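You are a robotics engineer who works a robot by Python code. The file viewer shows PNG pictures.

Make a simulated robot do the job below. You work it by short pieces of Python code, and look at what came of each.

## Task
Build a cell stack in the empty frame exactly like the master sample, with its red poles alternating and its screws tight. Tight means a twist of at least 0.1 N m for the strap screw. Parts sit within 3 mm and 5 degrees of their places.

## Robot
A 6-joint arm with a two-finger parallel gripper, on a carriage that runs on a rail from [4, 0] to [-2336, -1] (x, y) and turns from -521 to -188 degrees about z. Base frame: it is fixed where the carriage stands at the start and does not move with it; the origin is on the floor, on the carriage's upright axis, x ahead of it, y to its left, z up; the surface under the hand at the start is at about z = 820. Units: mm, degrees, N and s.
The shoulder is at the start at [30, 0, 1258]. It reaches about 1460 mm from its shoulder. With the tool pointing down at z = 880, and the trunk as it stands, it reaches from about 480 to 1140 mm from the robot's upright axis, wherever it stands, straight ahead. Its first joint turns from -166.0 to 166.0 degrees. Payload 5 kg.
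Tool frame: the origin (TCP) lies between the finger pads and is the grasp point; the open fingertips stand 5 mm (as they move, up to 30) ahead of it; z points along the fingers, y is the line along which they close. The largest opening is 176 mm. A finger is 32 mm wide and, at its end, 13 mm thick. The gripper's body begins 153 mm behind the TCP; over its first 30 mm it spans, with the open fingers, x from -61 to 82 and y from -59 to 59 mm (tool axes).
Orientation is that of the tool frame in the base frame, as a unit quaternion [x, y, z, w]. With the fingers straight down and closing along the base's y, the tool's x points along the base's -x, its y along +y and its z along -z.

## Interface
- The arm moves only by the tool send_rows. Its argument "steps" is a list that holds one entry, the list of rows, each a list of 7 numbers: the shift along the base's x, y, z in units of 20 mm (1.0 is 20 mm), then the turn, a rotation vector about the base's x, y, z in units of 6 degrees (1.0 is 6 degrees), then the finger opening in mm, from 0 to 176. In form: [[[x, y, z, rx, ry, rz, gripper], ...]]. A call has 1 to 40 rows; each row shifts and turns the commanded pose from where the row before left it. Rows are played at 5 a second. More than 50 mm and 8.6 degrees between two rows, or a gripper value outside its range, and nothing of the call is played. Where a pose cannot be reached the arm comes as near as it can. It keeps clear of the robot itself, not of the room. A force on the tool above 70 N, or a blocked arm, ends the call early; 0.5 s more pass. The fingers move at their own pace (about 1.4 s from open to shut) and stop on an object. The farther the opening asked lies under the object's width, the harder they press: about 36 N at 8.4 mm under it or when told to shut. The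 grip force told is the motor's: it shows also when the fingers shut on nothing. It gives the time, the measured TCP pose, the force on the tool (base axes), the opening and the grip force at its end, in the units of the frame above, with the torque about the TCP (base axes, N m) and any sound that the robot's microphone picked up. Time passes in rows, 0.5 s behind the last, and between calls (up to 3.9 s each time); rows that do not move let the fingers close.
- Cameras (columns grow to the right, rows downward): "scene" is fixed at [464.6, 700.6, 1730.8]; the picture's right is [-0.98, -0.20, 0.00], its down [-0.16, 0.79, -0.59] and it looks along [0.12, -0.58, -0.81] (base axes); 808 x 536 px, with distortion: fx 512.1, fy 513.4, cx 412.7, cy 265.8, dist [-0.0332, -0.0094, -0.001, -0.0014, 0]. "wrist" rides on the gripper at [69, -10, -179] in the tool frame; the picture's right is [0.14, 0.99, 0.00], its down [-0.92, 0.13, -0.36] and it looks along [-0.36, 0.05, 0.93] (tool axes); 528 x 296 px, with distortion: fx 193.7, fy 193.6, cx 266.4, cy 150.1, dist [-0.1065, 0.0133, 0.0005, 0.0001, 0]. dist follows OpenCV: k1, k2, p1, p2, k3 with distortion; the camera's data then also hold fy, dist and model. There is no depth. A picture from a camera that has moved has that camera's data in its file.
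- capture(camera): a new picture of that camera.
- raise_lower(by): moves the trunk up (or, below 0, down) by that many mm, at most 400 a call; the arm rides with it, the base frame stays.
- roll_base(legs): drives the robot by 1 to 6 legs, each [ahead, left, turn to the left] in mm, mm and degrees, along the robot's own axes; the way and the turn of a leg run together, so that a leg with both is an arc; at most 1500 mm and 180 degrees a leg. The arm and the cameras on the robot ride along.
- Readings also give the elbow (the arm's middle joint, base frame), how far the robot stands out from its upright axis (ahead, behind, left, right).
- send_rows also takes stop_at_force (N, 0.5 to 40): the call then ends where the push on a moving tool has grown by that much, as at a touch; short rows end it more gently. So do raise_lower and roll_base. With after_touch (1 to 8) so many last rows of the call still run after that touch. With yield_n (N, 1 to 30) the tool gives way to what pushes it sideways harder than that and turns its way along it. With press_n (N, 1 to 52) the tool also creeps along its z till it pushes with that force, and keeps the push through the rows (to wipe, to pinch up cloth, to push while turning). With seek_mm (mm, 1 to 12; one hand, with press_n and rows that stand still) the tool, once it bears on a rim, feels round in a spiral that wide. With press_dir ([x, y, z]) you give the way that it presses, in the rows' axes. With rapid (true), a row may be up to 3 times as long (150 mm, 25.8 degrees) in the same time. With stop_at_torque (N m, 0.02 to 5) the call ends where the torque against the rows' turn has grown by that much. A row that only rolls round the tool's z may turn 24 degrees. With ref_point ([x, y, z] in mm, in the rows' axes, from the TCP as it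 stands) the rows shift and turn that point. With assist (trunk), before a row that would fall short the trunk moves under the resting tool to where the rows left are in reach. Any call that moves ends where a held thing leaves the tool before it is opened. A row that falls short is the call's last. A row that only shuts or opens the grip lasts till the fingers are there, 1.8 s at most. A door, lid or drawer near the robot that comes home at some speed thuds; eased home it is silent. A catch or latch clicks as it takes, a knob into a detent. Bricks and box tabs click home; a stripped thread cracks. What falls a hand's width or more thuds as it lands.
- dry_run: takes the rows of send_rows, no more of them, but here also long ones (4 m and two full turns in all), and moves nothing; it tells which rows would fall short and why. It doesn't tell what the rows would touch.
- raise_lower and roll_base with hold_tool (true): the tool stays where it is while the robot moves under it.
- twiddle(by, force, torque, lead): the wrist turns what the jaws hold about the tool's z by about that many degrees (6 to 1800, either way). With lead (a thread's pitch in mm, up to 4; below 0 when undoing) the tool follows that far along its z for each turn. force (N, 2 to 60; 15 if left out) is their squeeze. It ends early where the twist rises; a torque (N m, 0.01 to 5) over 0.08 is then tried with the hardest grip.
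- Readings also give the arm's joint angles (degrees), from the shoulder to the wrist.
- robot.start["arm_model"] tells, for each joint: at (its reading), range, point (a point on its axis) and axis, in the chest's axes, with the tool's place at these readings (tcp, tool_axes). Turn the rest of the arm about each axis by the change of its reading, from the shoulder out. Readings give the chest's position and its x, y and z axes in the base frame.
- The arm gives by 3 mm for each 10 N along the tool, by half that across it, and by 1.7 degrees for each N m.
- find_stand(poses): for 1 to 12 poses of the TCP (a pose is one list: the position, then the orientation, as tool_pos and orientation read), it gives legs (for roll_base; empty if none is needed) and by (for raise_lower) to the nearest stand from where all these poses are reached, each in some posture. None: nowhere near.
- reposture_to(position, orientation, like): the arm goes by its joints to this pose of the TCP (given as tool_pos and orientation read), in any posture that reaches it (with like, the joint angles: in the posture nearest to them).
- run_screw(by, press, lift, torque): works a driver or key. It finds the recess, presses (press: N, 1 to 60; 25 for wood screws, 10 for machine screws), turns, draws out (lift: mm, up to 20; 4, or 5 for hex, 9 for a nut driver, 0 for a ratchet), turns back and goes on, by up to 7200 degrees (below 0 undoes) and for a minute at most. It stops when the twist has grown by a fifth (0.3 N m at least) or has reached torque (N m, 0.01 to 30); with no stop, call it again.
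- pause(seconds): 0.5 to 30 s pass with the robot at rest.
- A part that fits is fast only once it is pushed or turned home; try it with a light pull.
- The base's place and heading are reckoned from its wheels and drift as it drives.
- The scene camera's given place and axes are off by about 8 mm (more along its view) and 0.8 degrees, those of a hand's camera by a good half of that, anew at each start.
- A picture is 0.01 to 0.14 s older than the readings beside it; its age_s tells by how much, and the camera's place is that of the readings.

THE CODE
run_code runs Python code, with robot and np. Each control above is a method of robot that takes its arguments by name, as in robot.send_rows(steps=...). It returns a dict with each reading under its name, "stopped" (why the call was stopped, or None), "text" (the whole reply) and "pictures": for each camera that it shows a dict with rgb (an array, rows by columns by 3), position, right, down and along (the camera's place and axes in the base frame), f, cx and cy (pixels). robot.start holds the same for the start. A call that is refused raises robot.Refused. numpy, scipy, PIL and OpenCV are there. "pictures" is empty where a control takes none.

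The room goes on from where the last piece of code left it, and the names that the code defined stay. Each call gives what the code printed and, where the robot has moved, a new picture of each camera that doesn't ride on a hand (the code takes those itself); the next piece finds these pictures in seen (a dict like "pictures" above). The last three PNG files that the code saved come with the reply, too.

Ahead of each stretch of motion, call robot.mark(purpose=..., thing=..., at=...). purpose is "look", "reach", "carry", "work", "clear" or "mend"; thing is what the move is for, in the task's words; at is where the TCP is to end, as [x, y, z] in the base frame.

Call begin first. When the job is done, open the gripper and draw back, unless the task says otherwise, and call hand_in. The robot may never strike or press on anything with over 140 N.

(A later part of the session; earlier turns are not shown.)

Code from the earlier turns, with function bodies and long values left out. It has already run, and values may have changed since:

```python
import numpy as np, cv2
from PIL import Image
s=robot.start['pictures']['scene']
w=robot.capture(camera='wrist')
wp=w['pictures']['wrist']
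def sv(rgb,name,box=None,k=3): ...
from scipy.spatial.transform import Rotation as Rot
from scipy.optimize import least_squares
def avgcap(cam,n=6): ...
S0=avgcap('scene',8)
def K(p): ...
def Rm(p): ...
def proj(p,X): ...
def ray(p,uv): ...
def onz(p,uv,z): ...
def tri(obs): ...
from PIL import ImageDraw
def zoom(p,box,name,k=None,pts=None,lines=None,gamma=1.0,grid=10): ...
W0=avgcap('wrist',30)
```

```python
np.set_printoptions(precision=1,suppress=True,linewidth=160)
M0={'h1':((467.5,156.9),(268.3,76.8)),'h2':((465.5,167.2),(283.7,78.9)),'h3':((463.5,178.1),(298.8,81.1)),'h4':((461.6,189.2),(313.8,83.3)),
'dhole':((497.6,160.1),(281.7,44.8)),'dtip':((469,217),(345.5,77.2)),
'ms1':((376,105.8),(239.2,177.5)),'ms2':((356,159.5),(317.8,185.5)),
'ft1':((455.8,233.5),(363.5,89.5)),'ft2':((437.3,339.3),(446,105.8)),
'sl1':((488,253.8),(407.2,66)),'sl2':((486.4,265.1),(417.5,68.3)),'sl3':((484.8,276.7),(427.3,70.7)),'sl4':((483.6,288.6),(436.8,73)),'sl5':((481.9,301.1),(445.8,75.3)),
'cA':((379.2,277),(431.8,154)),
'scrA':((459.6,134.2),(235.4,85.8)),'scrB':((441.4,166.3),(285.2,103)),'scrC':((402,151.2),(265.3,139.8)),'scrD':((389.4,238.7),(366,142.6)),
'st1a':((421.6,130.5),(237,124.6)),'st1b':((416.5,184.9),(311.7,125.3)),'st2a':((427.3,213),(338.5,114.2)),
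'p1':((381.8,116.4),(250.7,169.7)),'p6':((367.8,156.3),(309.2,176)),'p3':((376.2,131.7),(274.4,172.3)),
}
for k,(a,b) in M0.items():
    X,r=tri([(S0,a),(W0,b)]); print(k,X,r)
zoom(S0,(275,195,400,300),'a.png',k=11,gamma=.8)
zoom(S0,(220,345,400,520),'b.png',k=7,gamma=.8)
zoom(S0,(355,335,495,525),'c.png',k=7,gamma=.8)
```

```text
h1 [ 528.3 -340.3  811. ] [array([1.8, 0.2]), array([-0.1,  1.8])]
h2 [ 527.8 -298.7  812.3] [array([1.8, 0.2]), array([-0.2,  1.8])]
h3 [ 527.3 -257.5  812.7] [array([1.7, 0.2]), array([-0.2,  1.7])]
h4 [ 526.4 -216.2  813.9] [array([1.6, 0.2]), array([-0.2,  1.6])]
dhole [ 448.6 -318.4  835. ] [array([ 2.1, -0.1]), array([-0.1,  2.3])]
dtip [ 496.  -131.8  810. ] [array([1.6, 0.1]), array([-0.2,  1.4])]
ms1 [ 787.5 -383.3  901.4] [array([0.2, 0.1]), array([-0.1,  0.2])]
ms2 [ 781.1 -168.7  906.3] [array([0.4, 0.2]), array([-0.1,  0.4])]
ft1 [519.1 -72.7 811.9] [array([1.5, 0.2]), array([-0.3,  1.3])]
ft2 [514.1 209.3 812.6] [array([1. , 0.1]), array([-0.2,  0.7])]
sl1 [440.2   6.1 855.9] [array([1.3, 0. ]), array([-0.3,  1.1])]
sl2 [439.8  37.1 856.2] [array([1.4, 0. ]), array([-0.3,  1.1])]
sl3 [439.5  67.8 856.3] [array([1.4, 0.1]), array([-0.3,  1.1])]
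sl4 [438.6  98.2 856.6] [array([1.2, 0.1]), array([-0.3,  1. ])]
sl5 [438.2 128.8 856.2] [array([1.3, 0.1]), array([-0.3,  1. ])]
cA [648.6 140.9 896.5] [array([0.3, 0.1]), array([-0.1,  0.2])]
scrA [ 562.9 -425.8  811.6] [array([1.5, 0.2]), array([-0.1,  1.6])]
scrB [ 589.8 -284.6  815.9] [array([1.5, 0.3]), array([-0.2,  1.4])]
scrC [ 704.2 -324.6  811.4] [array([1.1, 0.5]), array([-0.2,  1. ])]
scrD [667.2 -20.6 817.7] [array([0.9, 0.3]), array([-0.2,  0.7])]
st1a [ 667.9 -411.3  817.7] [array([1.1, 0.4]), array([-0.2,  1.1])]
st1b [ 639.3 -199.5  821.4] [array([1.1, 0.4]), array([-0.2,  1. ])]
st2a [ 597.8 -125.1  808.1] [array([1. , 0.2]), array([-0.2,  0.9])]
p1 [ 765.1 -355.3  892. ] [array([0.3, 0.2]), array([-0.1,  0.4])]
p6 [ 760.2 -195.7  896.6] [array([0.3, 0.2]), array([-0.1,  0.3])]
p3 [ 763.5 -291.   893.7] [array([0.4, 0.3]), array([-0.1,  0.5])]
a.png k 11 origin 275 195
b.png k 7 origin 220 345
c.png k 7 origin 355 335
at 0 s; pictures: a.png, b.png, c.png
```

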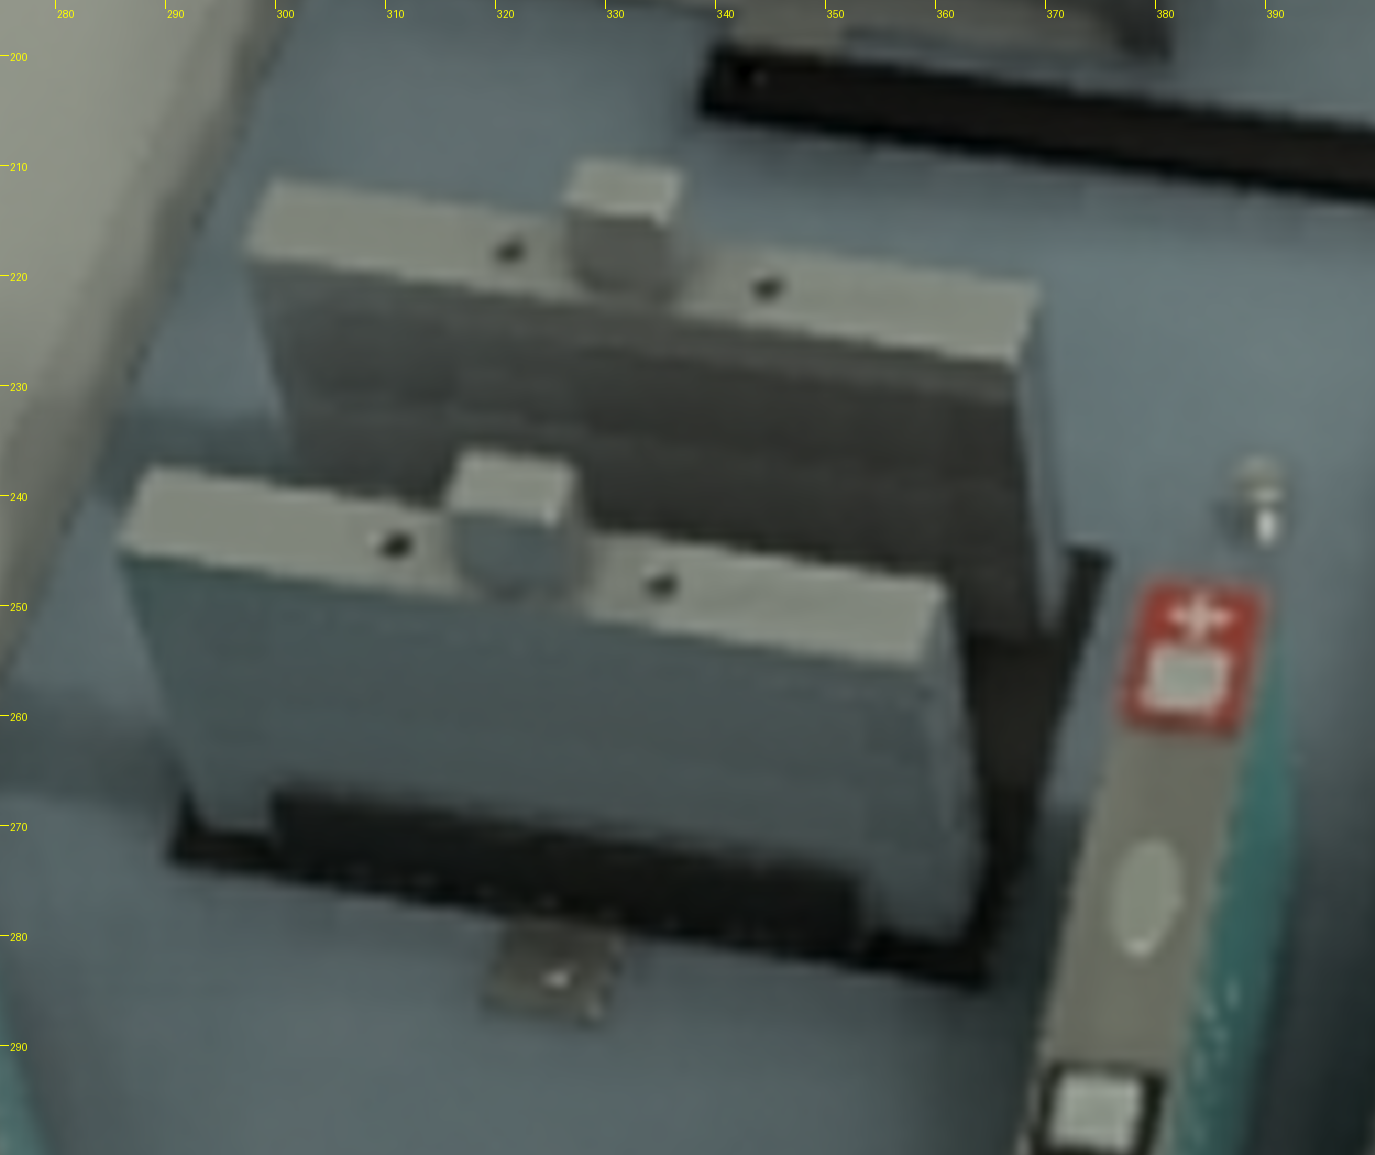

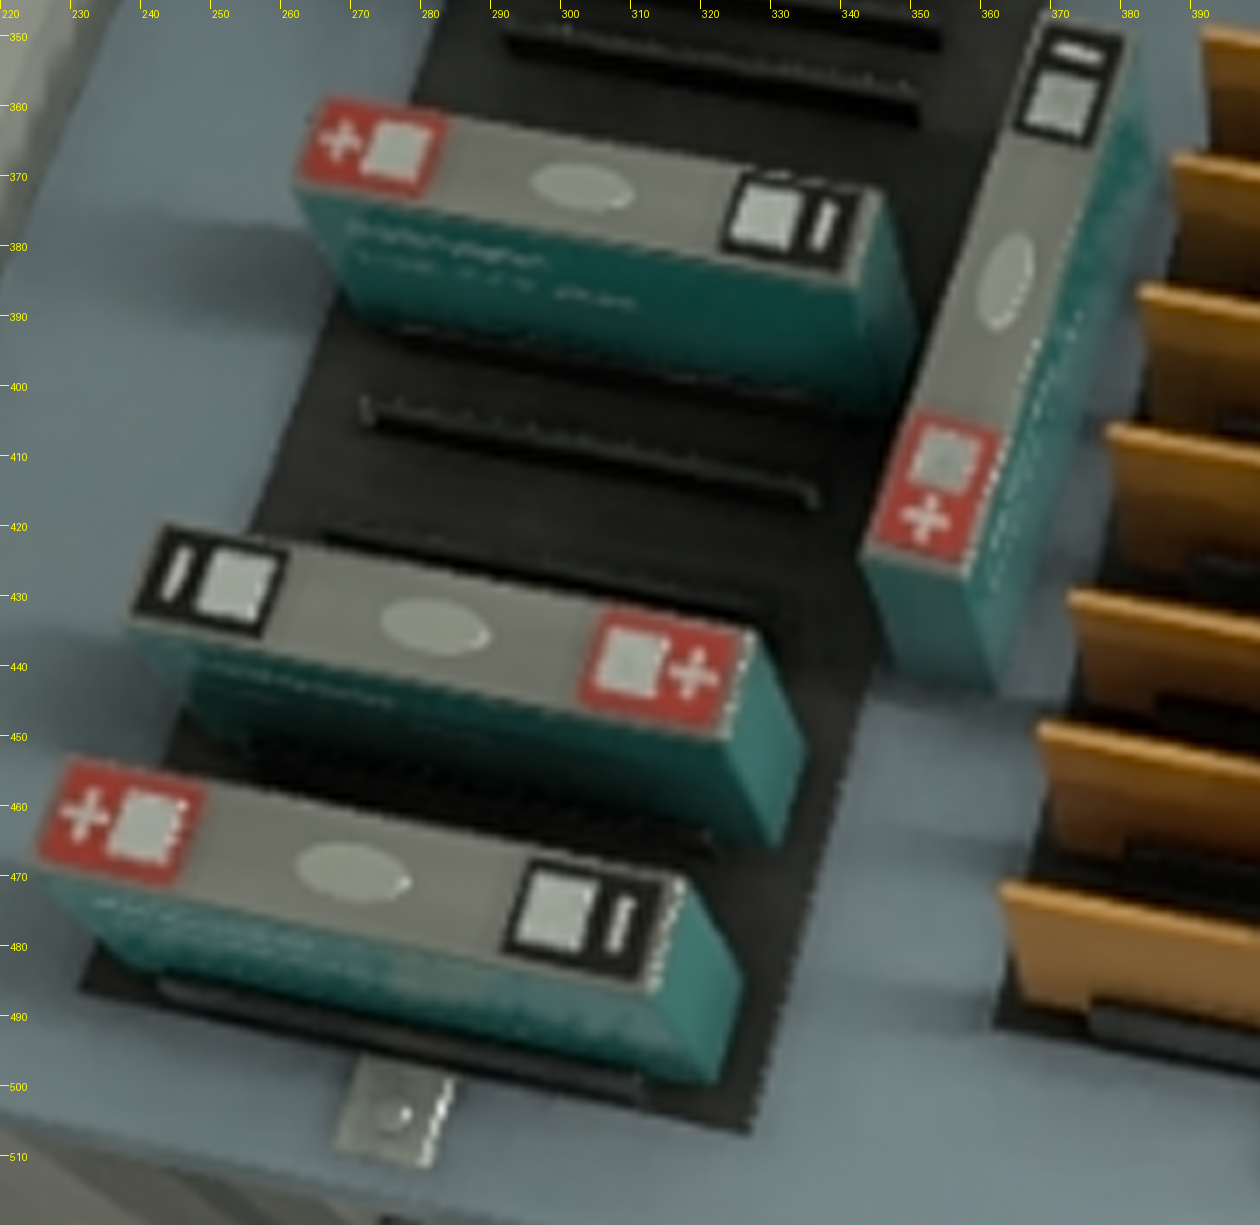

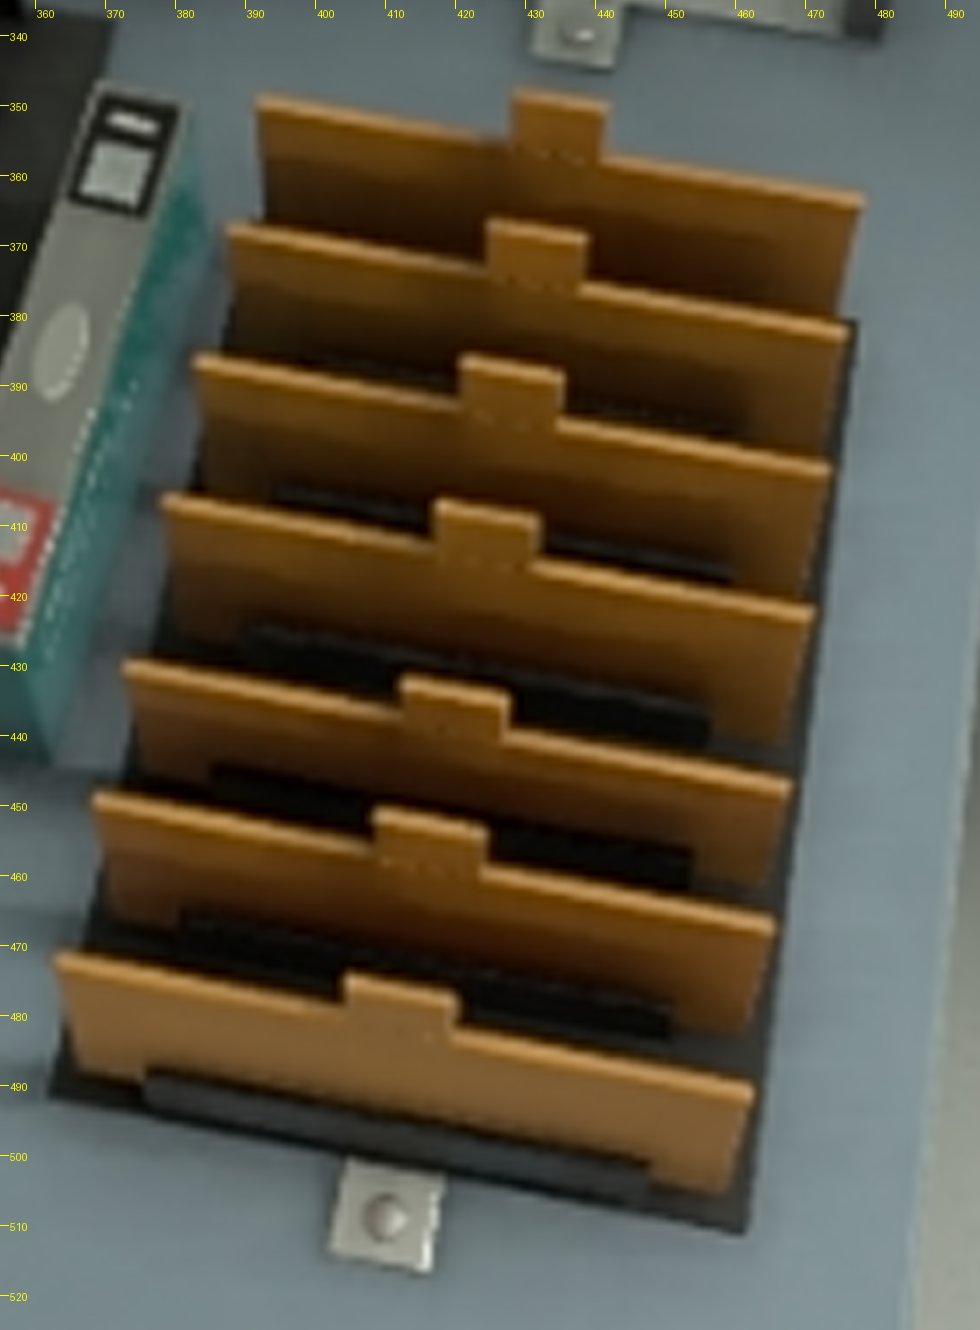

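```python
IM={'S0':S0,'W0':W0}
OBS=[]  # (img,name,u,v,sigma)
for k,(a,b) in M0.items():
    sg=0.6 if k[:3] in('scr','dti','ft1','ft2','st1','st2') else 0.3
    OBS+= [('S0',k,*a,sg),('W0',k,*b,sg)]
CAL=np.zeros(12)
def corr(p,cal=None):
    cal=CAL if cal is None else cal
    q=dict(p); R=Rm(p)
    c=cal[:6] if p['f']>400 else cal[6:12]
    q['position']=np.array(p['position'])+c[:3]@R
    R2=Rot.from_rotvec(np.radians(c[3:6])).as_matrix().T@R
    q['right'],q['down'],q['along']=R2
    return q
SAMEZ=[['h1','h2','h3','h4'],['ms1','ms2'],['p1','p3','p6'],['ft1','ft2'],['sl1','sl2','sl3','sl4','sl5'],['scrA','scrB','scrC','scrD']]
def BA(extra=None,verbose=True):
    global CAL,PT
    names=sorted({o[1] for o in OBS}); 
    names=[n for n in names if sum(o[1]==n for o in OBS)>=2]
    X0=[tri([(corr(IM[o[0]]),o[2:4]) for o in OBS if o[1]==n])[0] for n in names]
    idx={n:i for i,n in enumerate(names)}
    by={}
    for o in OBS:
        if o[1] in idx: by.setdefault(o[0],[]).append(o)
    def f(x):
        cal=x[:12];P=x[12:].reshape(-1,3);r=[]
        for im,os_ in by.items():
            uv=proj(corr(IM[im],cal),P[[idx[o[1]] for o in os_]])
            r.append(((uv-np.array([o[2:4] for o in os_]))/np.array([o[4] for o in os_])[:,None]).ravel())
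        r.append(cal/np.array([5,5,9,.5,.5,.5,3,3,5,.3,.3,.3]))
        for g in SAMEZ:
            z=np.array([P[idx[n],2] for n in g if n in idx]); 
            if len(z)>1: r.append((z-z.mean())/.2)
        if extra: r.append(np.array(extra(cal,{n:P[i] for n,i in idx.items()})))
        return np.concatenate(r)
    s=least_squares(f,np.r_[CAL,np.ravel(X0)],loss='soft_l1',f_scale=2)
    CAL=s.x[:12];PT={n:s.x[12+3*i:15+3*i] for n,i in idx.items()}
    C=np.linalg.inv(s.jac.T@s.jac); sd=np.sqrt(np.diag(C))
    print('cal',np.round(CAL,2).tolist(),'\nsd',np.round(sd[:12],2).tolist(),'cost',s.cost,len(s.fun))
    if verbose:
        for n,i in idx.items(): print(n,PT[n],sd[12+3*i:15+3*i],[(o[0],np.round(proj(corr(IM[o[0]]),PT[n])[0]-o[2:4],1).tolist()) for o in OBS if o[1]==n and np.abs(proj(corr(IM[o[0]]),PT[n])[0]-o[2:4]).max()>.6])
BA()
Sc=corr(S0)
zt=PT['p3'][2]
print(onz(Sc,[(321.2,217.8),(344.7,221.1),(311,244.5),(335.1,248.1),(297.3,217.6),(367.3,227.8),(369.7,221),(299.8,211.3)],zt))
print(robot.start['tool_pos'],robot.start['orientation'])
print([m for m in dir(robot) if not m.startswith('_')])
```

```text
cal [-0.4, -1.57, -3.17, 0.26, 0.33, 0.3, 0.23, -0.37, 1.43, -0.09, 0.28, -0.1] 
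sd [4.39, 4.54, 7.74, 0.2, 0.25, 0.35, 2.98, 2.87, 4.42, 0.29, 0.24, 0.23] cost 4.172397771445643 136
cA [644.7 136.6 903.3] [4.  4.1 5.8] []
dhole [ 445.7 -317.5  846. ] [4.  3.6 6.4] []
dtip [ 492.9 -133.7  819.5] [4.1 3.6 6.5] []
ft1 [515.9 -75.3 820. ] [4.1 3.7 6.4] []
ft2 [511.8 205.8 820. ] [4.4 4.5 6.4] []
h1 [ 524.3 -338.3  824.9] [4.1 3.7 6.4] []
h2 [ 523.9 -297.8  824.9] [4.  3.6 6.4] []
h3 [ 523.5 -257.3  824.9] [4.  3.5 6.4] []
h4 [ 522.8 -216.9  824.9] [4.  3.4 6.4] []
ms1 [ 776.8 -378.8  918. ] [4.4 3.9 5.7] []
ms2 [ 773.4 -170.6  918. ] [4.2 3.5 5.7] []
p1 [ 755.3 -351.9  908.4] [4.3 3.8 5.8] []
p3 [ 754.6 -289.8  908.4] [4.2 3.6 5.8] []
p6 [ 752.7 -197.1  908.4] [4.2 3.5 5.8] []
scrA [ 557.9 -420.8  828.2] [4.2 4.3 6.4] []
scrB [ 585.  -284.1  828.3] [4.2 3.8 6.4] []
scrC [ 696.4 -322.   828.2] [4.5 4.  6.4] []
scrD [662.5 -23.7 828.2] [4.3 3.8 6.4] []
sl1 [437.7   3.1 862.5] [4.  3.7 6. ] []
sl2 [437.3  34.  862.5] [4.  3.7 6. ] []
sl3 [437.1  64.7 862.5] [4.  3.8 6. ] []
sl4 [436.2  95.  862.5] [4.1 3.9 6. ] []
sl5 [435.9 125.7 862.5] [4.1 4.1 6. ] []
st1a [ 660.2 -405.9  836. ] [4.4 4.4 7. ] []
st1b [ 634.  -200.5  833.9] [4.2 3.7 6.5] []
st2a [ 593.5 -127.1  818.9] [4.2 3.7 6.5] []
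[[802.7  12.8 908.4]
 [750.4  11.9 908.4]
 [801.2  87.9 908.4]
 [749.5  87.2 908.4]
 [853.6  22.4 908.4]
 [698.1  20.7 908.4]
 [697.8   1.1 908.4]
 [854.2   3.8 908.4]]
[590.3, -336.4, 1178.5] [0.0, 1.0, 0.0, 0.0]
['Refused', 'start']
at 0 s; pictures: none, as the robot has not moved
```

```python
R0=Rot.from_quat([0,1,0,0])
def RY(yaw): return Rot.from_euler('z',yaw,degrees=True)*R0
CMD={'p':np.array(robot.start['tool_pos'],float),'R':R0,'g':176.}
LAST=robot.start
def plan(wps,v=42,w=7.5,blend=40,ramp=2.0,start=None):
    st=start or CMD
    P=[st['p']];Rs=[st['R']];G=[st['g']]
    for wp in wps:
        p,R,g=wp[:3]
        P.append(np.array(p,float) if p is not None else P[-1]); Rs.append(Rs[-1] if R is None else (RY(R) if np.isscalar(R) else R)); G.append(G[-1] if g is None else g)
    n=len(P)-1
    # dense path in waypoint parameter with rounded corners
    def at(t):
        i=min(int(t),n-1);f=t-i
        return P[i]+(P[i+1]-P[i])*f
    ts=np.linspace(0,n,n*400+1); pts=np.array([at(t) for t in ts])
    for i in range(1,n):
        l0=np.linalg.norm(P[i]-P[i-1]);l1=np.linalg.norm(P[i+1]-P[i])
        b=wps[i-1][3] if len(wps[i-1])>3 else blend
        if min(l0,l1)<1e-6 or b<=0: continue
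        f0=min(b/l0,.5);f1=min(b/l1,.5);A=at(i-f0);B=at(i+f1)
        for j,t in enumerate(ts):
            if i-f0<t<i+f1:
                u=.5*(t-i+f0)/f0 if t<i else .5+.5*(t-i)/f1
                pts[j]=(1-u)**2*A+2*u*(1-u)*P[i]+u*u*B
    rv=[(Rs[i+1]*Rs[i].inv()).as_rotvec() for i in range(n)]
    seg=np.minimum(((ts[:-1]+ts[1:])/2).astype(int),n-1)
    vs=np.array([wp[4] if len(wp)>4 else v for wp in wps])
    dl=np.linalg.norm(np.diff(pts,axis=0),axis=1)/vs[seg]; da=np.array([np.degrees(np.linalg.norm(r)) for r in rv])[seg]/400/w
    s=np.r_[0,np.cumsum(np.maximum(np.maximum(dl,da),1e-7))]; L=s[-1]
    r=min(ramp,max(L,1e-3)); N=max(1,int(np.ceil(L+r-1e-6))); T=L+r
    out=[]
    for k in range(1,N+1):
        t=k*T/N
        d= t*t/(2*r) if t<r else (L-(T-t)**2/(2*r) if t>T-r else t-r/2)
        tt=np.interp(d,s,ts) if k<N else n; i=min(int(tt),n-1);f=tt-i
        out.append((np.array([np.interp(tt,ts,pts[:,a]) for a in range(3)]),Rot.from_rotvec(rv[i]*f)*Rs[i],G[i+1]))
    return out
def torows(poses,start=None):
    st=start or CMD; p=st['p'];R=st['R'];rows=[]
    for q,Q,g in poses:
        rows.append([*((q-p)/20),*(np.degrees((Q*R.inv()).as_rotvec())/6),float(g)]);p=q;R=Q
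    return [[float(x) for x in r] for r in rows]
def ypr(R):
    D=R*R0.inv(); z=D.apply([0,0,1]); x=D.apply([1,0,0])
    return np.round([np.degrees(np.arctan2(x[1],x[0])),np.degrees(z[0]),np.degrees(z[1])],2)
def show(r):
    print('t',r['clock'],'pos',r['tool_pos'],'yaw,lean',ypr(Rot.from_quat(r['orientation'])).tolist(),'F',r['force'],'T',r['torque'],'w',r['width'],'gf',r['gripper_force'],'stopped',r['stopped'],'| cmd',np.round(CMD['p'],1).tolist())
    for l in r['text'].split('\n'):
        if l.split(':')[0] not in ('clock','tool_pos','orientation','force','torque','width','gripper_force','joint angles','elbow','trunk travel left (down, up)','robot x, y, heading','stands out','chest position','chest axes'): print('  >',l)
def send(poses,quiet=False,**kw):
    global LAST
    for i in range(0,len(poses),40):
        ch=poses[i:i+40]
        r=robot.send_rows(steps=[torows(ch)],**kw); LAST=r
        CMD['p'],CMD['R'],CMD['g']=ch[-1][0].copy(),ch[-1][1],ch[-1][2]
        if r['stopped'] or any(k in kw for k in('yield_n','press_n')):
            CMD['p']=np.array(r['tool_pos'],float); CMD['R']=Rot.from_quat(r['orientation'])
            if r['stopped']: break
    if not quiet: show(r)
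    return r
def go(wps,hold=0,opts={},**kw):
    ps=plan(wps,**kw); ps+= [ps[-1]]*hold
    return send(ps,**opts)
def dry(wps,start=None,**kw):
    ps=plan(wps,start=start,**kw); r=robot.dry_run(steps=[torows(ps[:40],start)]); print(len(ps),r['text'])
def snap(name,n=24,scene=False):
    ps=[robot.capture(camera='scene' if scene else 'wrist')['pictures']['scene' if scene else 'wrist'] for i in range(n)]
    p=dict(ps[-1]); p['rgbf']=np.mean([q['rgb'] for q in ps],0).astype(np.float32); p['rgb']=np.clip(p['rgbf']+.5,0,255).astype(np.uint8)
    p['tcp']=np.array(LAST['tool_pos']);p['quat']=np.array(LAST['orientation']);p['w']=LAST['width']
    p['spread']=np.ptp([q['position'] for q in ps],axis=0)
    IM[name]=p; return p
dry([((610,-110,1080),0,176),((776,12,1010),0,50),((516,-40,1050),0,50),((516,-40,930),0,50),((516,50,940),90,50),((516,50,1050),90,50)],v=49,w=8.5)
robot.mark(purpose='reach',thing='end plate',at=[776,12,945])
r=go([((610,-110,1080),0,176)],hold=1)
print(r['text'])
W1=snap('W1'); print({k:v for k,v in W1.items() if k[:3]!='rgb'})
S1=snap('S1',4,True)
zoom(W1,(0,0,528,296),'a.png',k=3,grid=50,gamma=.8)
```

```text
31 every row is in reach
t 2.3 pos [611.2, -109.4, 1080.7] yaw,lean [0.0, 0.0, 0.0] F [0.2, -0.4, 0.3] T [0.03, -0.03, -0.02] w 176.1 gf 0.1 stopped None | cmd [610.0, -110.0, 1080.0]
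  > joints allow a turn about the tool's z of: [180.0, -160.0]
clock: 2.3
tool_pos: [611.2, -109.4, 1080.7]
orientation: [0.0, 1.0, 0.0, 0.0]
force: [0.2, -0.4, 0.3]
torque: [0.03, -0.03, -0.02]
width: 176.1
gripper_force: 0.1
joint angles: [10.7, 27.5, 0.0, 125.9, -0.2, 26.6, -10.5]
elbow: [364.3, -61.2, 1812.7]
joints allow a turn about the tool's z of: [180.0, -160.0]
trunk travel left (down, up): [-225.0, 125.0]
robot x, y, heading: [2.9, -1.7, 0.1]
stands out: [674.0, 2566.0, 343.0, 247.0]
chest position: [-0.7, 0.4, 1259.0]
chest axes: [[1.0, 0.0, 0.0], [0.0, 1.0, 0.0], [0.0, 0.0, 1.0]]
{'position': array([ 541.6, -119.7, 1259.8]), 'right': array([-0.1,  1. , -0. ]), 'down': array([0.9, 0.1, 0.4]), 'along': array([ 0.4,  0. , -0.9]), 'f': 193.7, 'cx': 266.4, 'cy': 150.1, 'fy': 193.6, 'dist': array([-0.1,  0. ,  0. ,  0. ,  0. ]), 'model': 'radial', 'age_s': 0.133, 'tcp': array([ 611.2, -109.4, 1080.7]), 'quat': array([0., 1., 0., 0.]), 'w': 176.1, 'spread': array([0., 0., 0.])}
a.png k 3 origin 0 0
at 2 s; pictures: scene, a.png
```

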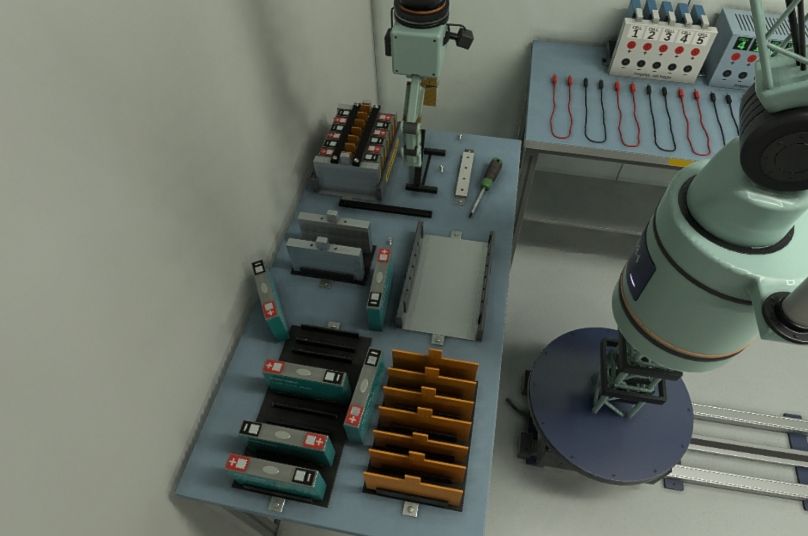

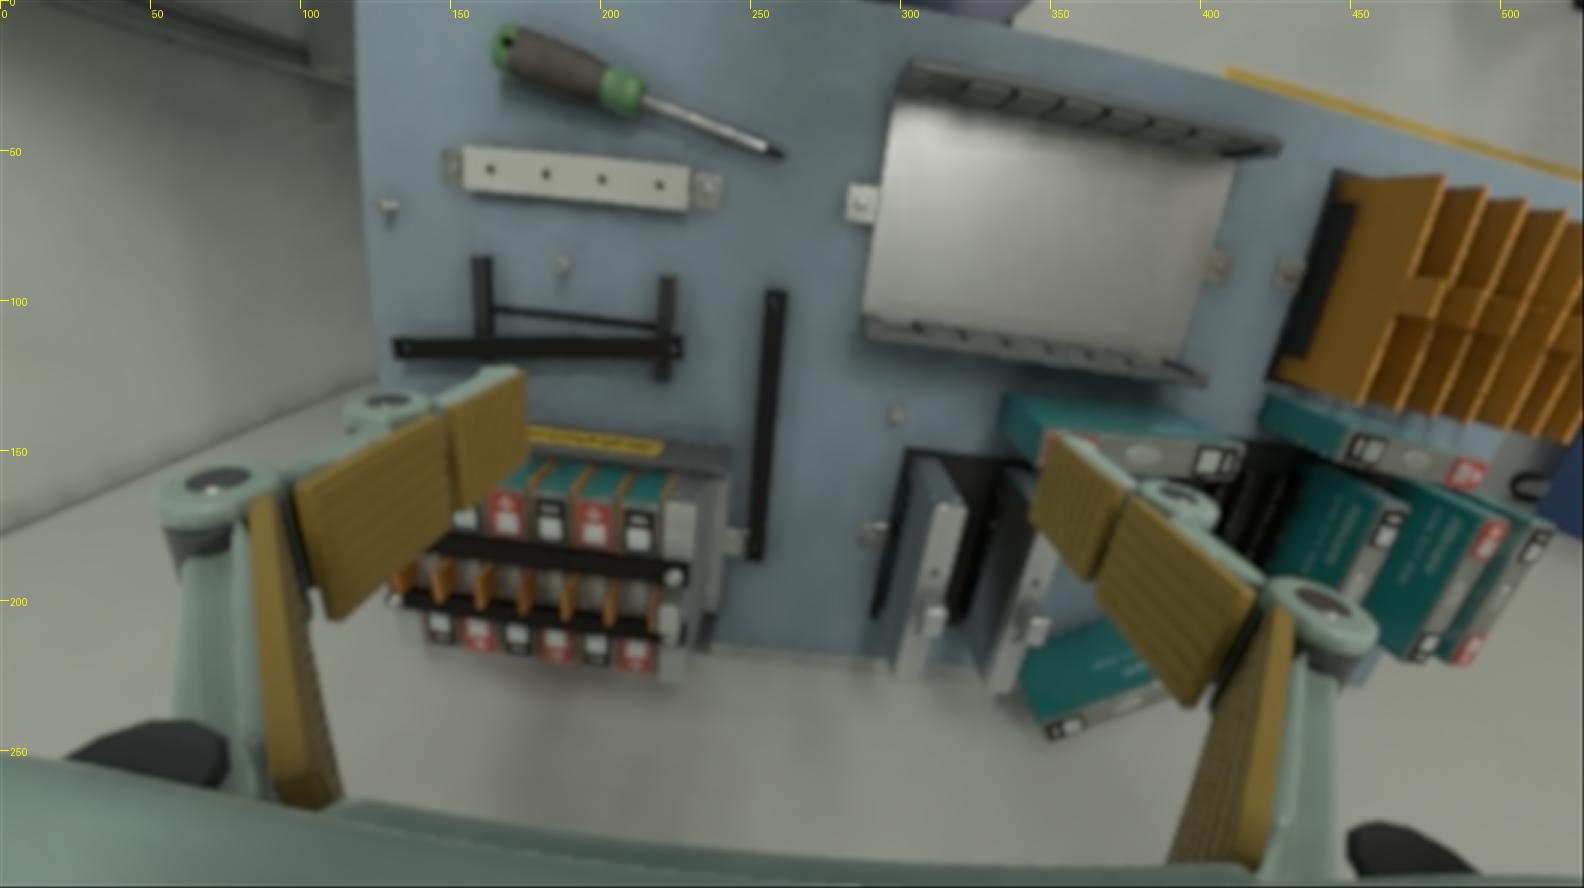

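```python
for p in (W0,W1): print([np.array(p[k]).tolist() for k in('position','right','down','along')])
print(r['orientation'])
zoom(W1,(275,10,435,140),'a.png',k=9,gamma=.8)
zoom(W1,(120,0,275,135),'b.png',k=9,gamma=.8)
zoom(W1,(125,125,375,255),'c.png',k=6,gamma=.8)
```

```text
[[522.8, -346.2, 1358.3], [-0.1373, 0.9906, 0.0006], [0.9235, 0.1278, 0.3619], [0.3584, 0.0502, -0.9322]]
[[541.6, -119.7, 1259.8], [-0.1387, 0.9903, -0.001], [0.9233, 0.1298, 0.3616], [0.3583, 0.0493, -0.9324]]
[0.0, 1.0, 0.0, 0.0]
a.png k 9 origin 275 10
b.png k 9 origin 120 0
c.png k 6 origin 125 125
at 2 s; pictures: a.png, b.png, c.png
```

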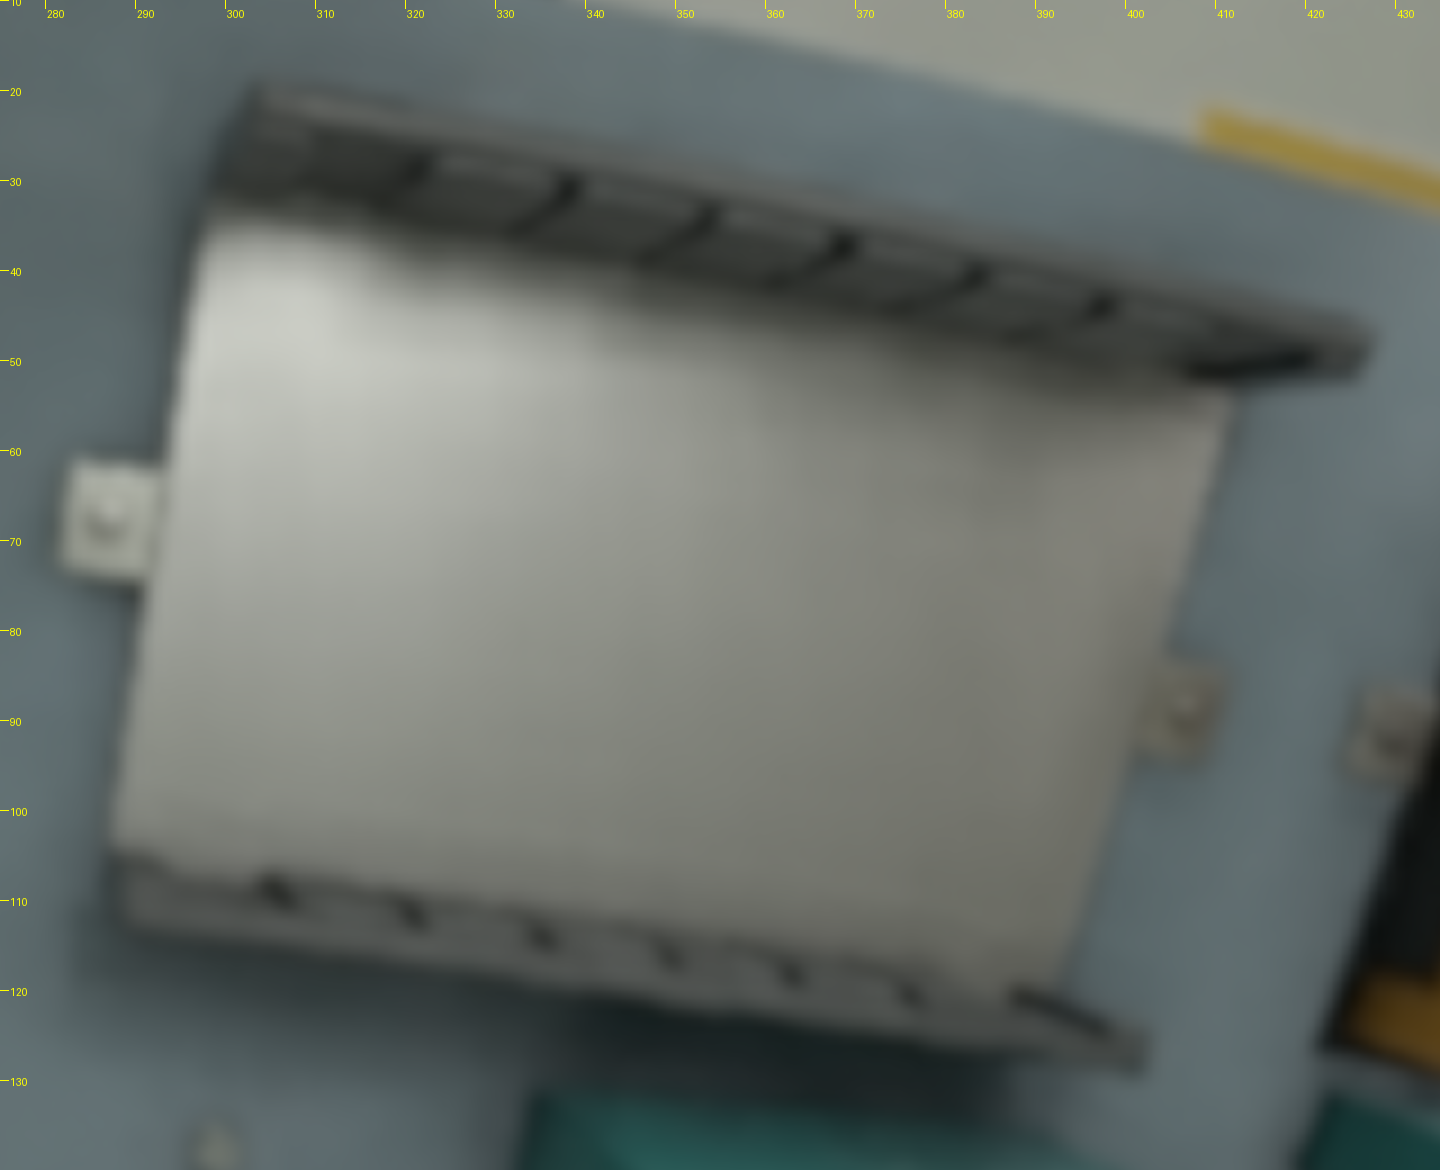

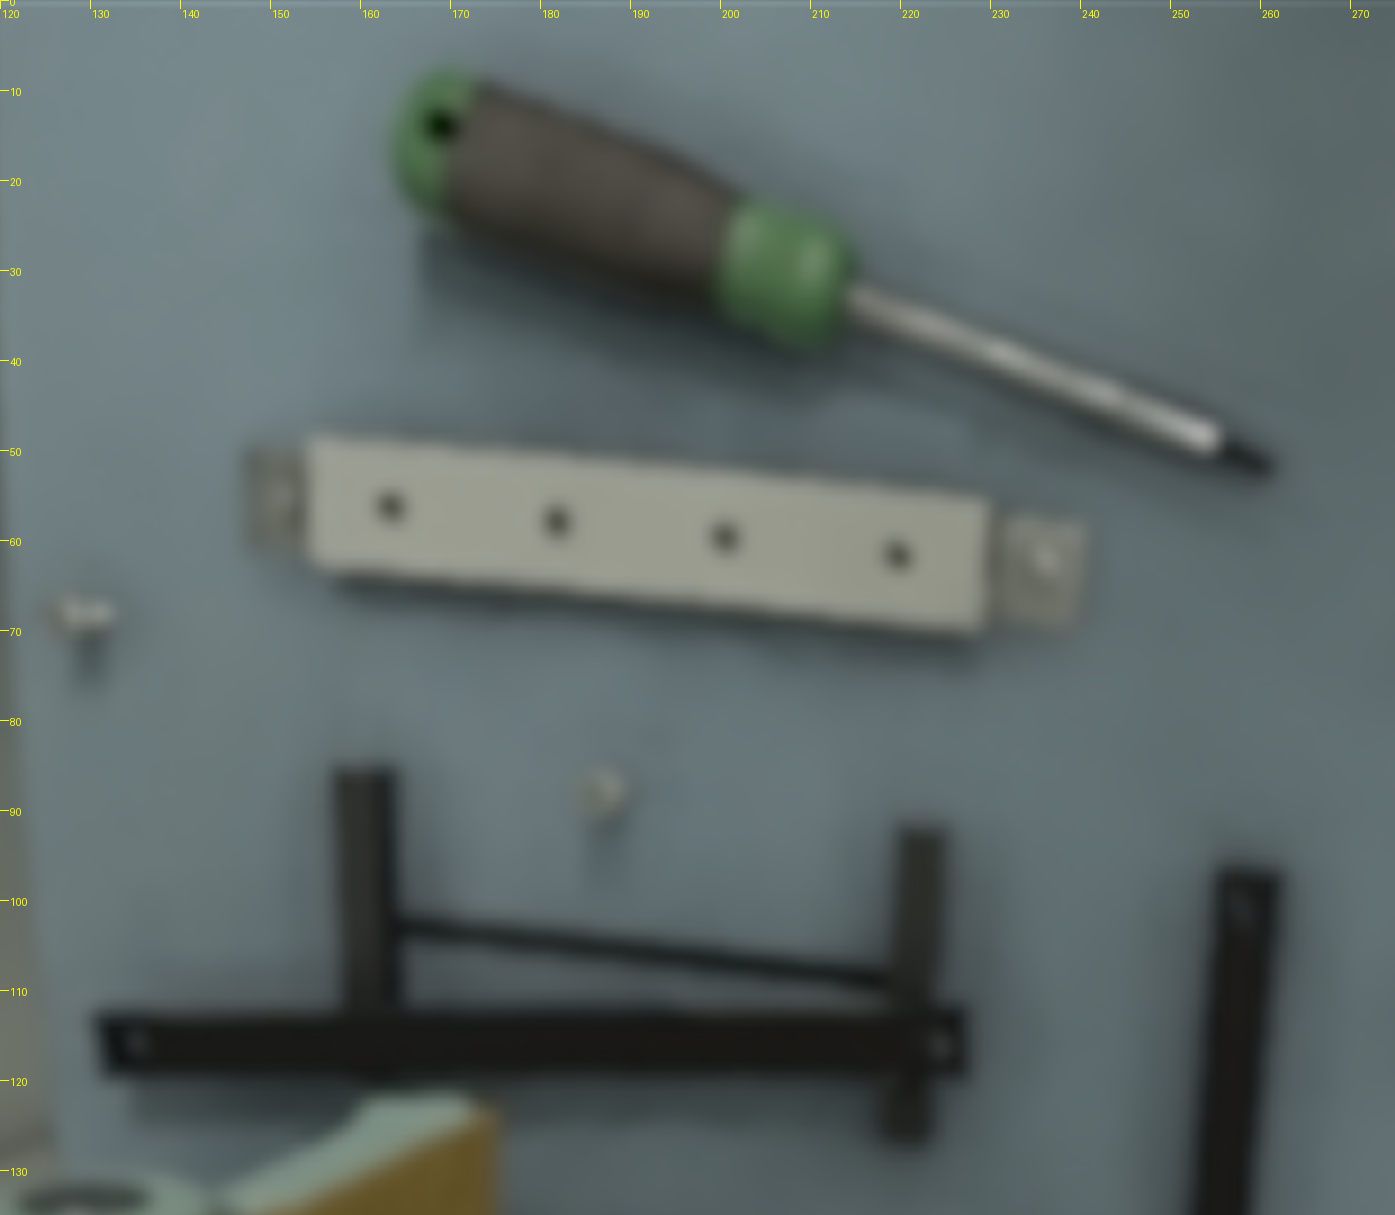

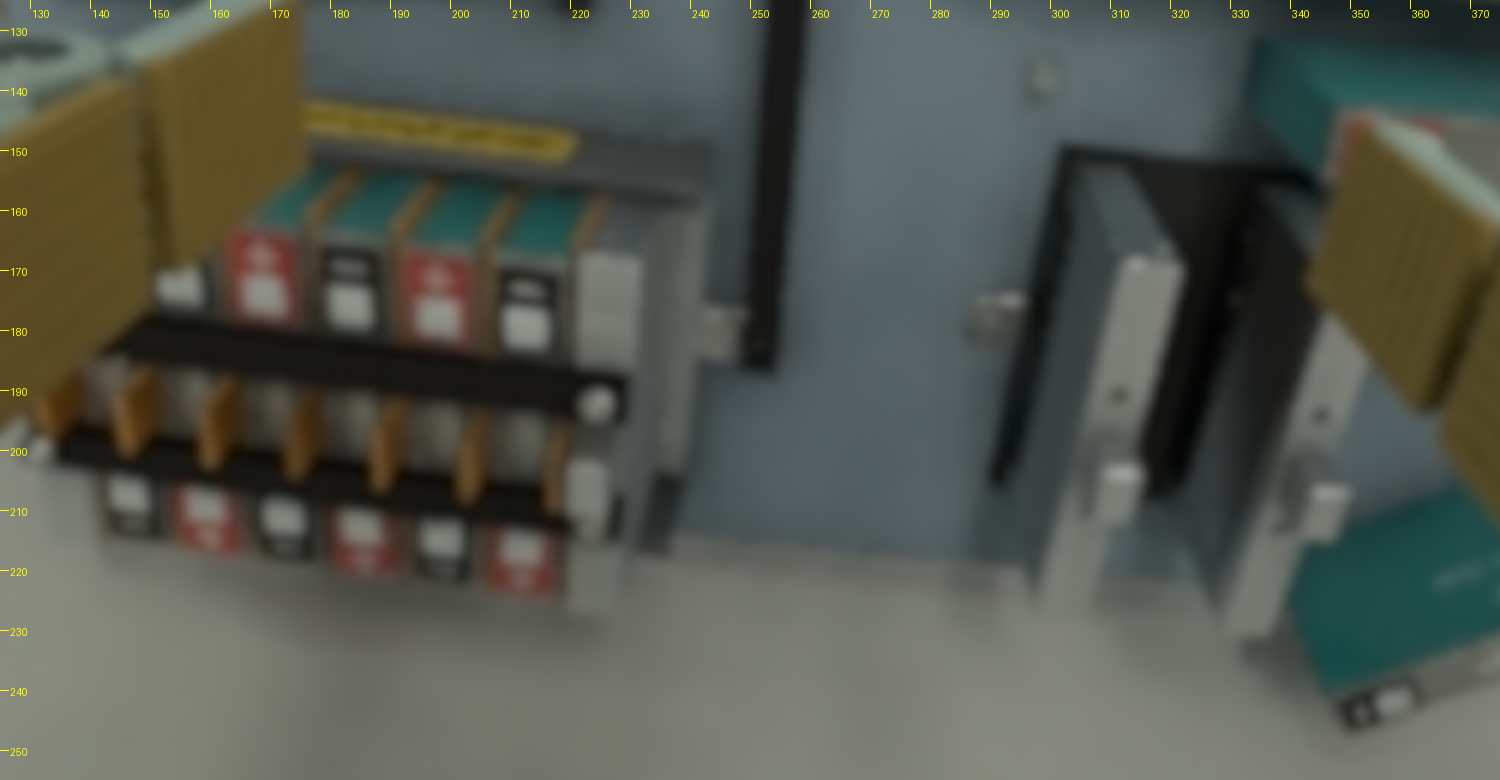

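```python
def gray(p): return p['rgbf'].astype(float)@np.array([.3,.5,.2])
def blob(p,uv,r=3.2,sign=-1,s0=1.2,img=None):
    g=gray(p) if img is None else img
    u,v=uv
    for it in range(2):
        xs,ys=np.meshgrid(np.arange(int(u-r-1),int(u+r+2)),np.arange(int(v-r-1),int(v+r+2)))
        d=np.hypot(xs-u,ys-v); m=(d<=r+.5)&(xs>=0)&(ys>=0)&(xs<g.shape[1])&(ys<g.shape[0]); xs=xs[m];ys=ys[m];z=g[ys,xs]; wt=np.clip(r+.5-d[m],0,1)
        def f(x): return (x[0]+x[1]*np.exp(-((xs-x[2])**2/(2*x[4]**2)+(ys-x[3])**2/(2*x[5]**2)))-z)*wt
        s=least_squares(f,[np.median(z),sign*40,u,v,s0,s0]); u,v=s.x[2:4]
    return np.array([u,v])
OBS=[]
def add(im,name,uv,sg=.3,ref=None,r=3.2,s0=1.2):
    global OBS
    OBS=[o for o in OBS if not(o[0]==im and o[1]==name)]
    if ref:
        n=blob(IM[im],uv,r,ref,s0)
        if np.hypot(*(n-uv))>1.0: print('far',im,name,uv,n); n=np.array(uv); sg=max(sg,.4)
        uv=n
    OBS.append((im,name,float(uv[0]),float(uv[1]),sg))
for k,(a,b) in M0.items():
    if k[0]=='h': add('S0',k,a,.12,-1,2.6,.9); add('W0',k,b,.12,-1)
    elif k=='dhole': add('S0',k,a,.3); add('W0',k,b,.3)
    elif k in('p1','p3','p6'): add('S0',k,a,.3); add('W0',k,b,.25,1,3,2)
    elif k[:2]=='sl': add('S0',k,a,.8); add('W0',k,b,.8)
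    else: add('S0',k,a,.5); add('W0',k,b,.5)
for k,uv in dict(h1=(163.4,56.2),h2=(181.9,57.9),h3=(200.6,59.6),h4=(219.8,61.6)).items(): add('W1',k,uv,.12,-1)
for k,uv in dict(dhole=(169,13.9),ms2=(224.3,192),cA=(380.8,151.4)).items(): add('W1',k,uv,.35)
for k,uv in dict(dtip=(261.3,52),ft1=(286.8,67.6),ft2=(406.2,89),scrB=(187,87.7),scrD=(299,137.6),st1a=(135.3,115.8),st1b=(224.2,116),st2a=(258.3,100.8)).items(): add('W1',k,uv,.5)
add('W1','p6',(212.8,179.4),.25,1,3,2); add('W1','p3',(169,174),.25,1,3,2)
for k,a,b,c in [('p2',(379.4,124.2),(262.4,171),None),('p4',(373.9,139.8),(286.3,173.2),(183.5,175.8)),('p5',(371,147.9),(297.8,174.8),(198,177.5)),
  ('q1',(345.7,112.2),(247.2,200.3),(146.7,207.3)),('q2',(342.5,119.7),(258.3,201.5),(159.2,209.4)),('q3',(339.3,127.3),(269.4,202.7),(172.2,211)),('q4',(336,135),(280.3,203.6),(185.3,212.8)),('q5',(332.5,143),(291,204.8),(198.8,214.7)),('q6',(329.2,151.3),(301.6,205.7),(212,216.3))]:
    add('S0',k,a,.3); add('W0',k,b,.35)
    if c: add('W1',k,c,.3)
add('S0','eA1',(344.7,221.1),.12,-1,2.4,.9); add('W1','eA1',(311.5,190.8),.15,-1,2.6)
add('S0','eB1',(335.1,248.1),.12,-1,2.4,.9); add('W1','eB1',(345.2,193.9),.15,-1,2.6)
add('S0','eA2',(321.2,217.8),.12,-1,2.4,.9);add('S0','eB2',(311,244.5),.12,-1,2.4,.9)
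SAMEZ=[['h1','h2','h3','h4'],['ms1','ms2'],['p%d'%i for i in range(1,7)]+['q%d'%i for i in range(1,7)],['ft1','ft2'],['sl1','sl2','sl3','sl4','sl5'],['scrA','scrB','scrC','scrD'],['eA1','eB1','eA2','eB2']]
DP={}
def corr(p,cal=None,dp=None):
    cal=CAL if cal is None else cal
    q=dict(p); R=Rm(p)
    sc=p['f']>400
    c=cal[:6] if sc else cal[6:12]
    if not sc:
        dp=p.get('dp') if dp is None else dp
        if dp is not None: c=c+dp
    q['position']=np.array(p['position'])+c[:3]@R
    R2=Rot.from_rotvec(np.radians(c[3:6])).as_matrix().T@R
    q['right'],q['down'],q['along']=R2
    return q
def BA(extra=None,verbose=True,sp=.6,sr=.08):
    global CAL,PT
    names=sorted({o[1] for o in OBS}); names=[n for n in names if sum(o[1]==n for o in OBS)>=2]
    X0=[tri([(corr(IM[o[0]]),o[2:4]) for o in OBS if o[1]==n])[0] for n in names]
    idx={n:i for i,n in enumerate(names)}; by={}
    for o in OBS:
        if o[1] in idx: by.setdefault(o[0],[]).append(o)
    ws=[k for k in by if IM[k]['f']<400]; n0=12+6*len(ws)
    pre={im:([idx[o[1]] for o in os_],np.array([o[2:4] for o in os_]),np.array([o[4] for o in os_])[:,None]) for im,os_ in by.items()}
    def f(x):
        cal=x[:12];D=x[12:n0].reshape(-1,6);P=x[n0:].reshape(-1,3);r=[]
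        for im,(ii,uv0,sg) in pre.items():
            r.append(((proj(corr(IM[im],cal,D[ws.index(im)] if im in ws else None),P[ii])-uv0)/sg).ravel())
        r.append(cal/np.array([5,5,9,.5,.5,.5,3,3,5,.3,.3,.3])); r.append((D/np.array([sp]*3+[sr]*3)).ravel())
        for g in SAMEZ:
            z=np.array([P[idx[n],2] for n in g if n in idx]); 
            if len(z)>1: r.append((z-z.mean())/.2)
        if extra: r.append(np.array(extra(cal,{n:P[i] for n,i in idx.items()})))
        return np.concatenate(r)
    s=least_squares(f,np.r_[CAL,np.zeros(6*len(ws)),np.ravel(X0)],loss='soft_l1',f_scale=2,x_scale='jac')
    CAL=s.x[:12];PT={n:s.x[n0+3*i:n0+3+3*i] for n,i in idx.items()}
    for i,k in enumerate(ws): IM[k]['dp']=s.x[12+6*i:18+6*i]
    C=np.linalg.inv(s.jac.T@s.jac); sd=np.sqrt(np.diag(C))
    print('cal',np.round(CAL,2).tolist(),'\nsd',np.round(sd[:12],2).tolist(),'cost',s.cost,len(s.fun)-len(s.x))
    if verbose:
        for k in ws: print(k,np.round(IM[k]['dp'],2).tolist())
        for n,i in idx.items(): print(n,PT[n],sd[n0+3*i:n0+3+3*i],[(o[0],np.round(proj(corr(IM[o[0]]),PT[n])[0]-o[2:4],1).tolist()) for o in OBS if o[1]==n and np.abs(proj(corr(IM[o[0]]),PT[n])[0]-o[2:4]).max()>2*o[4]])
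BA()
```

```text
cal [-1.36, -8.89, 1.87, 0.15, 0.28, 0.72, 2.18, -1.04, 2.71, -0.09, -0.0, 0.11] 
sd [3.8, 4.45, 5.27, 0.15, 0.2, 0.22, 3.11, 2.81, 4.53, 0.21, 0.15, 0.2] cost 24.953911692380608 118
W0 [-0.09, 0.61, -0.23, -0.08, 0.01, -0.0]
W1 [0.18, -0.67, 0.27, 0.08, -0.01, 0.01]
cA [647.1 131.3 905.4] [3.5 3.5 4.9] []
dhole [ 447.4 -317.   849. ] [3.8 3.4 5.1] []
dtip [ 494.9 -134.8  822.8] [3.7 3.4 5.2] []
eA1 [752.    7.2 911.1] [3.6 3.4 4.8] []
eB1 [751.6  82.3 911.1] [3.6 3.5 4.8] []
ft1 [518.  -77.5 822.5] [3.7 3.4 5.1] []
ft2 [515.7 201.2 822.5] [3.7 3.7 5.1] []
h1 [ 525.4 -337.9  828.1] [3.8 3.4 5. ] []
h2 [ 525.2 -297.6  828.1] [3.8 3.4 5. ] []
h3 [ 525.  -257.5  828. ] [3.7 3.3 5. ] []
h4 [ 524.4 -217.3  828.1] [3.7 3.3 5. ] []
ms1 [ 775.2 -379.3  921.9] [4.  3.7 5. ] []
ms2 [ 772.6 -172.8  921.8] [3.8 3.4 5. ] []
p1 [ 753.3 -352.2  912.4] [3.9 3.5 4.9] []
p2 [ 753.2 -321.7  912.4] [3.8 3.5 4.9] []
p3 [ 752.7 -291.4  912.4] [3.7 3.4 4.9] []
p4 [ 752.3 -260.3  912.4] [3.7 3.4 4.9] []
p5 [ 752.1 -229.9  912.4] [3.7 3.4 4.9] []
p6 [ 751.5 -199.4  912.4] [3.7 3.3 4.9] []
q1 [ 849.4 -351.6  912.4] [4.1 3.6 4.9] []
q2 [ 849.4 -321.2  912.4] [4.  3.6 4.9] []
q3 [ 848.8 -290.4  912.4] [4.  3.5 4.9] []
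q4 [ 848.5 -260.   912.4] [4.  3.5 4.9] []
q5 [ 848.5 -229.3  912.5] [3.9 3.5 4.9] []
q6 [ 847.9 -199.   912.5] [3.9 3.5 4.9] []
scrA [ 558.2 -419.7  832. ] [4.  3.7 5.1] []
scrB [ 585.4 -284.1  832.1] [3.8 3.5 5.1] []
scrC [ 696.3 -322.7  832. ] [4.  3.7 5.1] []
scrD [663.8 -26.1 832. ] [3.7 3.4 5.1] []
sl1 [441.    0.8 864.8] [3.7 3.7 5. ] []
sl2 [440.8  31.4 864.8] [3.7 3.7 5. ] []
sl3 [440.7  61.8 864.8] [3.7 3.7 5. ] []
sl4 [440.   91.9 864.8] [3.7 3.8 5. ] []
sl5 [439.8 122.3 864.8] [3.7 3.8 5. ] []
st1a [ 659.7 -405.   838.7] [4.1 3.8 5.6] []
st1b [ 634.9 -200.   838. ] [3.8 3.5 5.4] [('W1', [-1.0, -0.2])]
st2a [ 594.9 -128.6  822.6] [3.7 3.4 5.2] []
at 2 s; pictures: none, as the robot has not moved
```

```python
r=go([((777,7,1000),0,44)],hold=1,v=36)
W2=snap('W2'); print([np.array(W2[k]).tolist() for k in('position','right','down','along')],r['orientation'])
S2=snap('S2',4,True)
zoom(W2,(0,0,528,296),'a.png',k=3,grid=50,gamma=.8)
zoom(S2,(260,30,420,290),'b.png',k=5,gamma=.8)
```

```text
t 4.8 pos [778.7, 6.8, 1000.4] yaw,lean [-0.23, 0.12, 0.23] F [-0.3, 0.1, -0.1] T [-0.04, 0.04, 0.01] w 44.3 gf 0.0 stopped None | cmd [777.0, 7.0, 1000.0]
  > joints allow a turn about the tool's z of: [170.0, -170.0]
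[[708.4, -3.0, 1179.9], [-0.1365, 0.9907, -0.0014], [0.9245, 0.1279, 0.3592], [0.3561, 0.0477, -0.9332]] [0.002, 1.0, -0.002, -0.001]
a.png k 3 origin 0 0
b.png k 5 origin 260 30
at 5 s; pictures: scene, a.png, b.png
```

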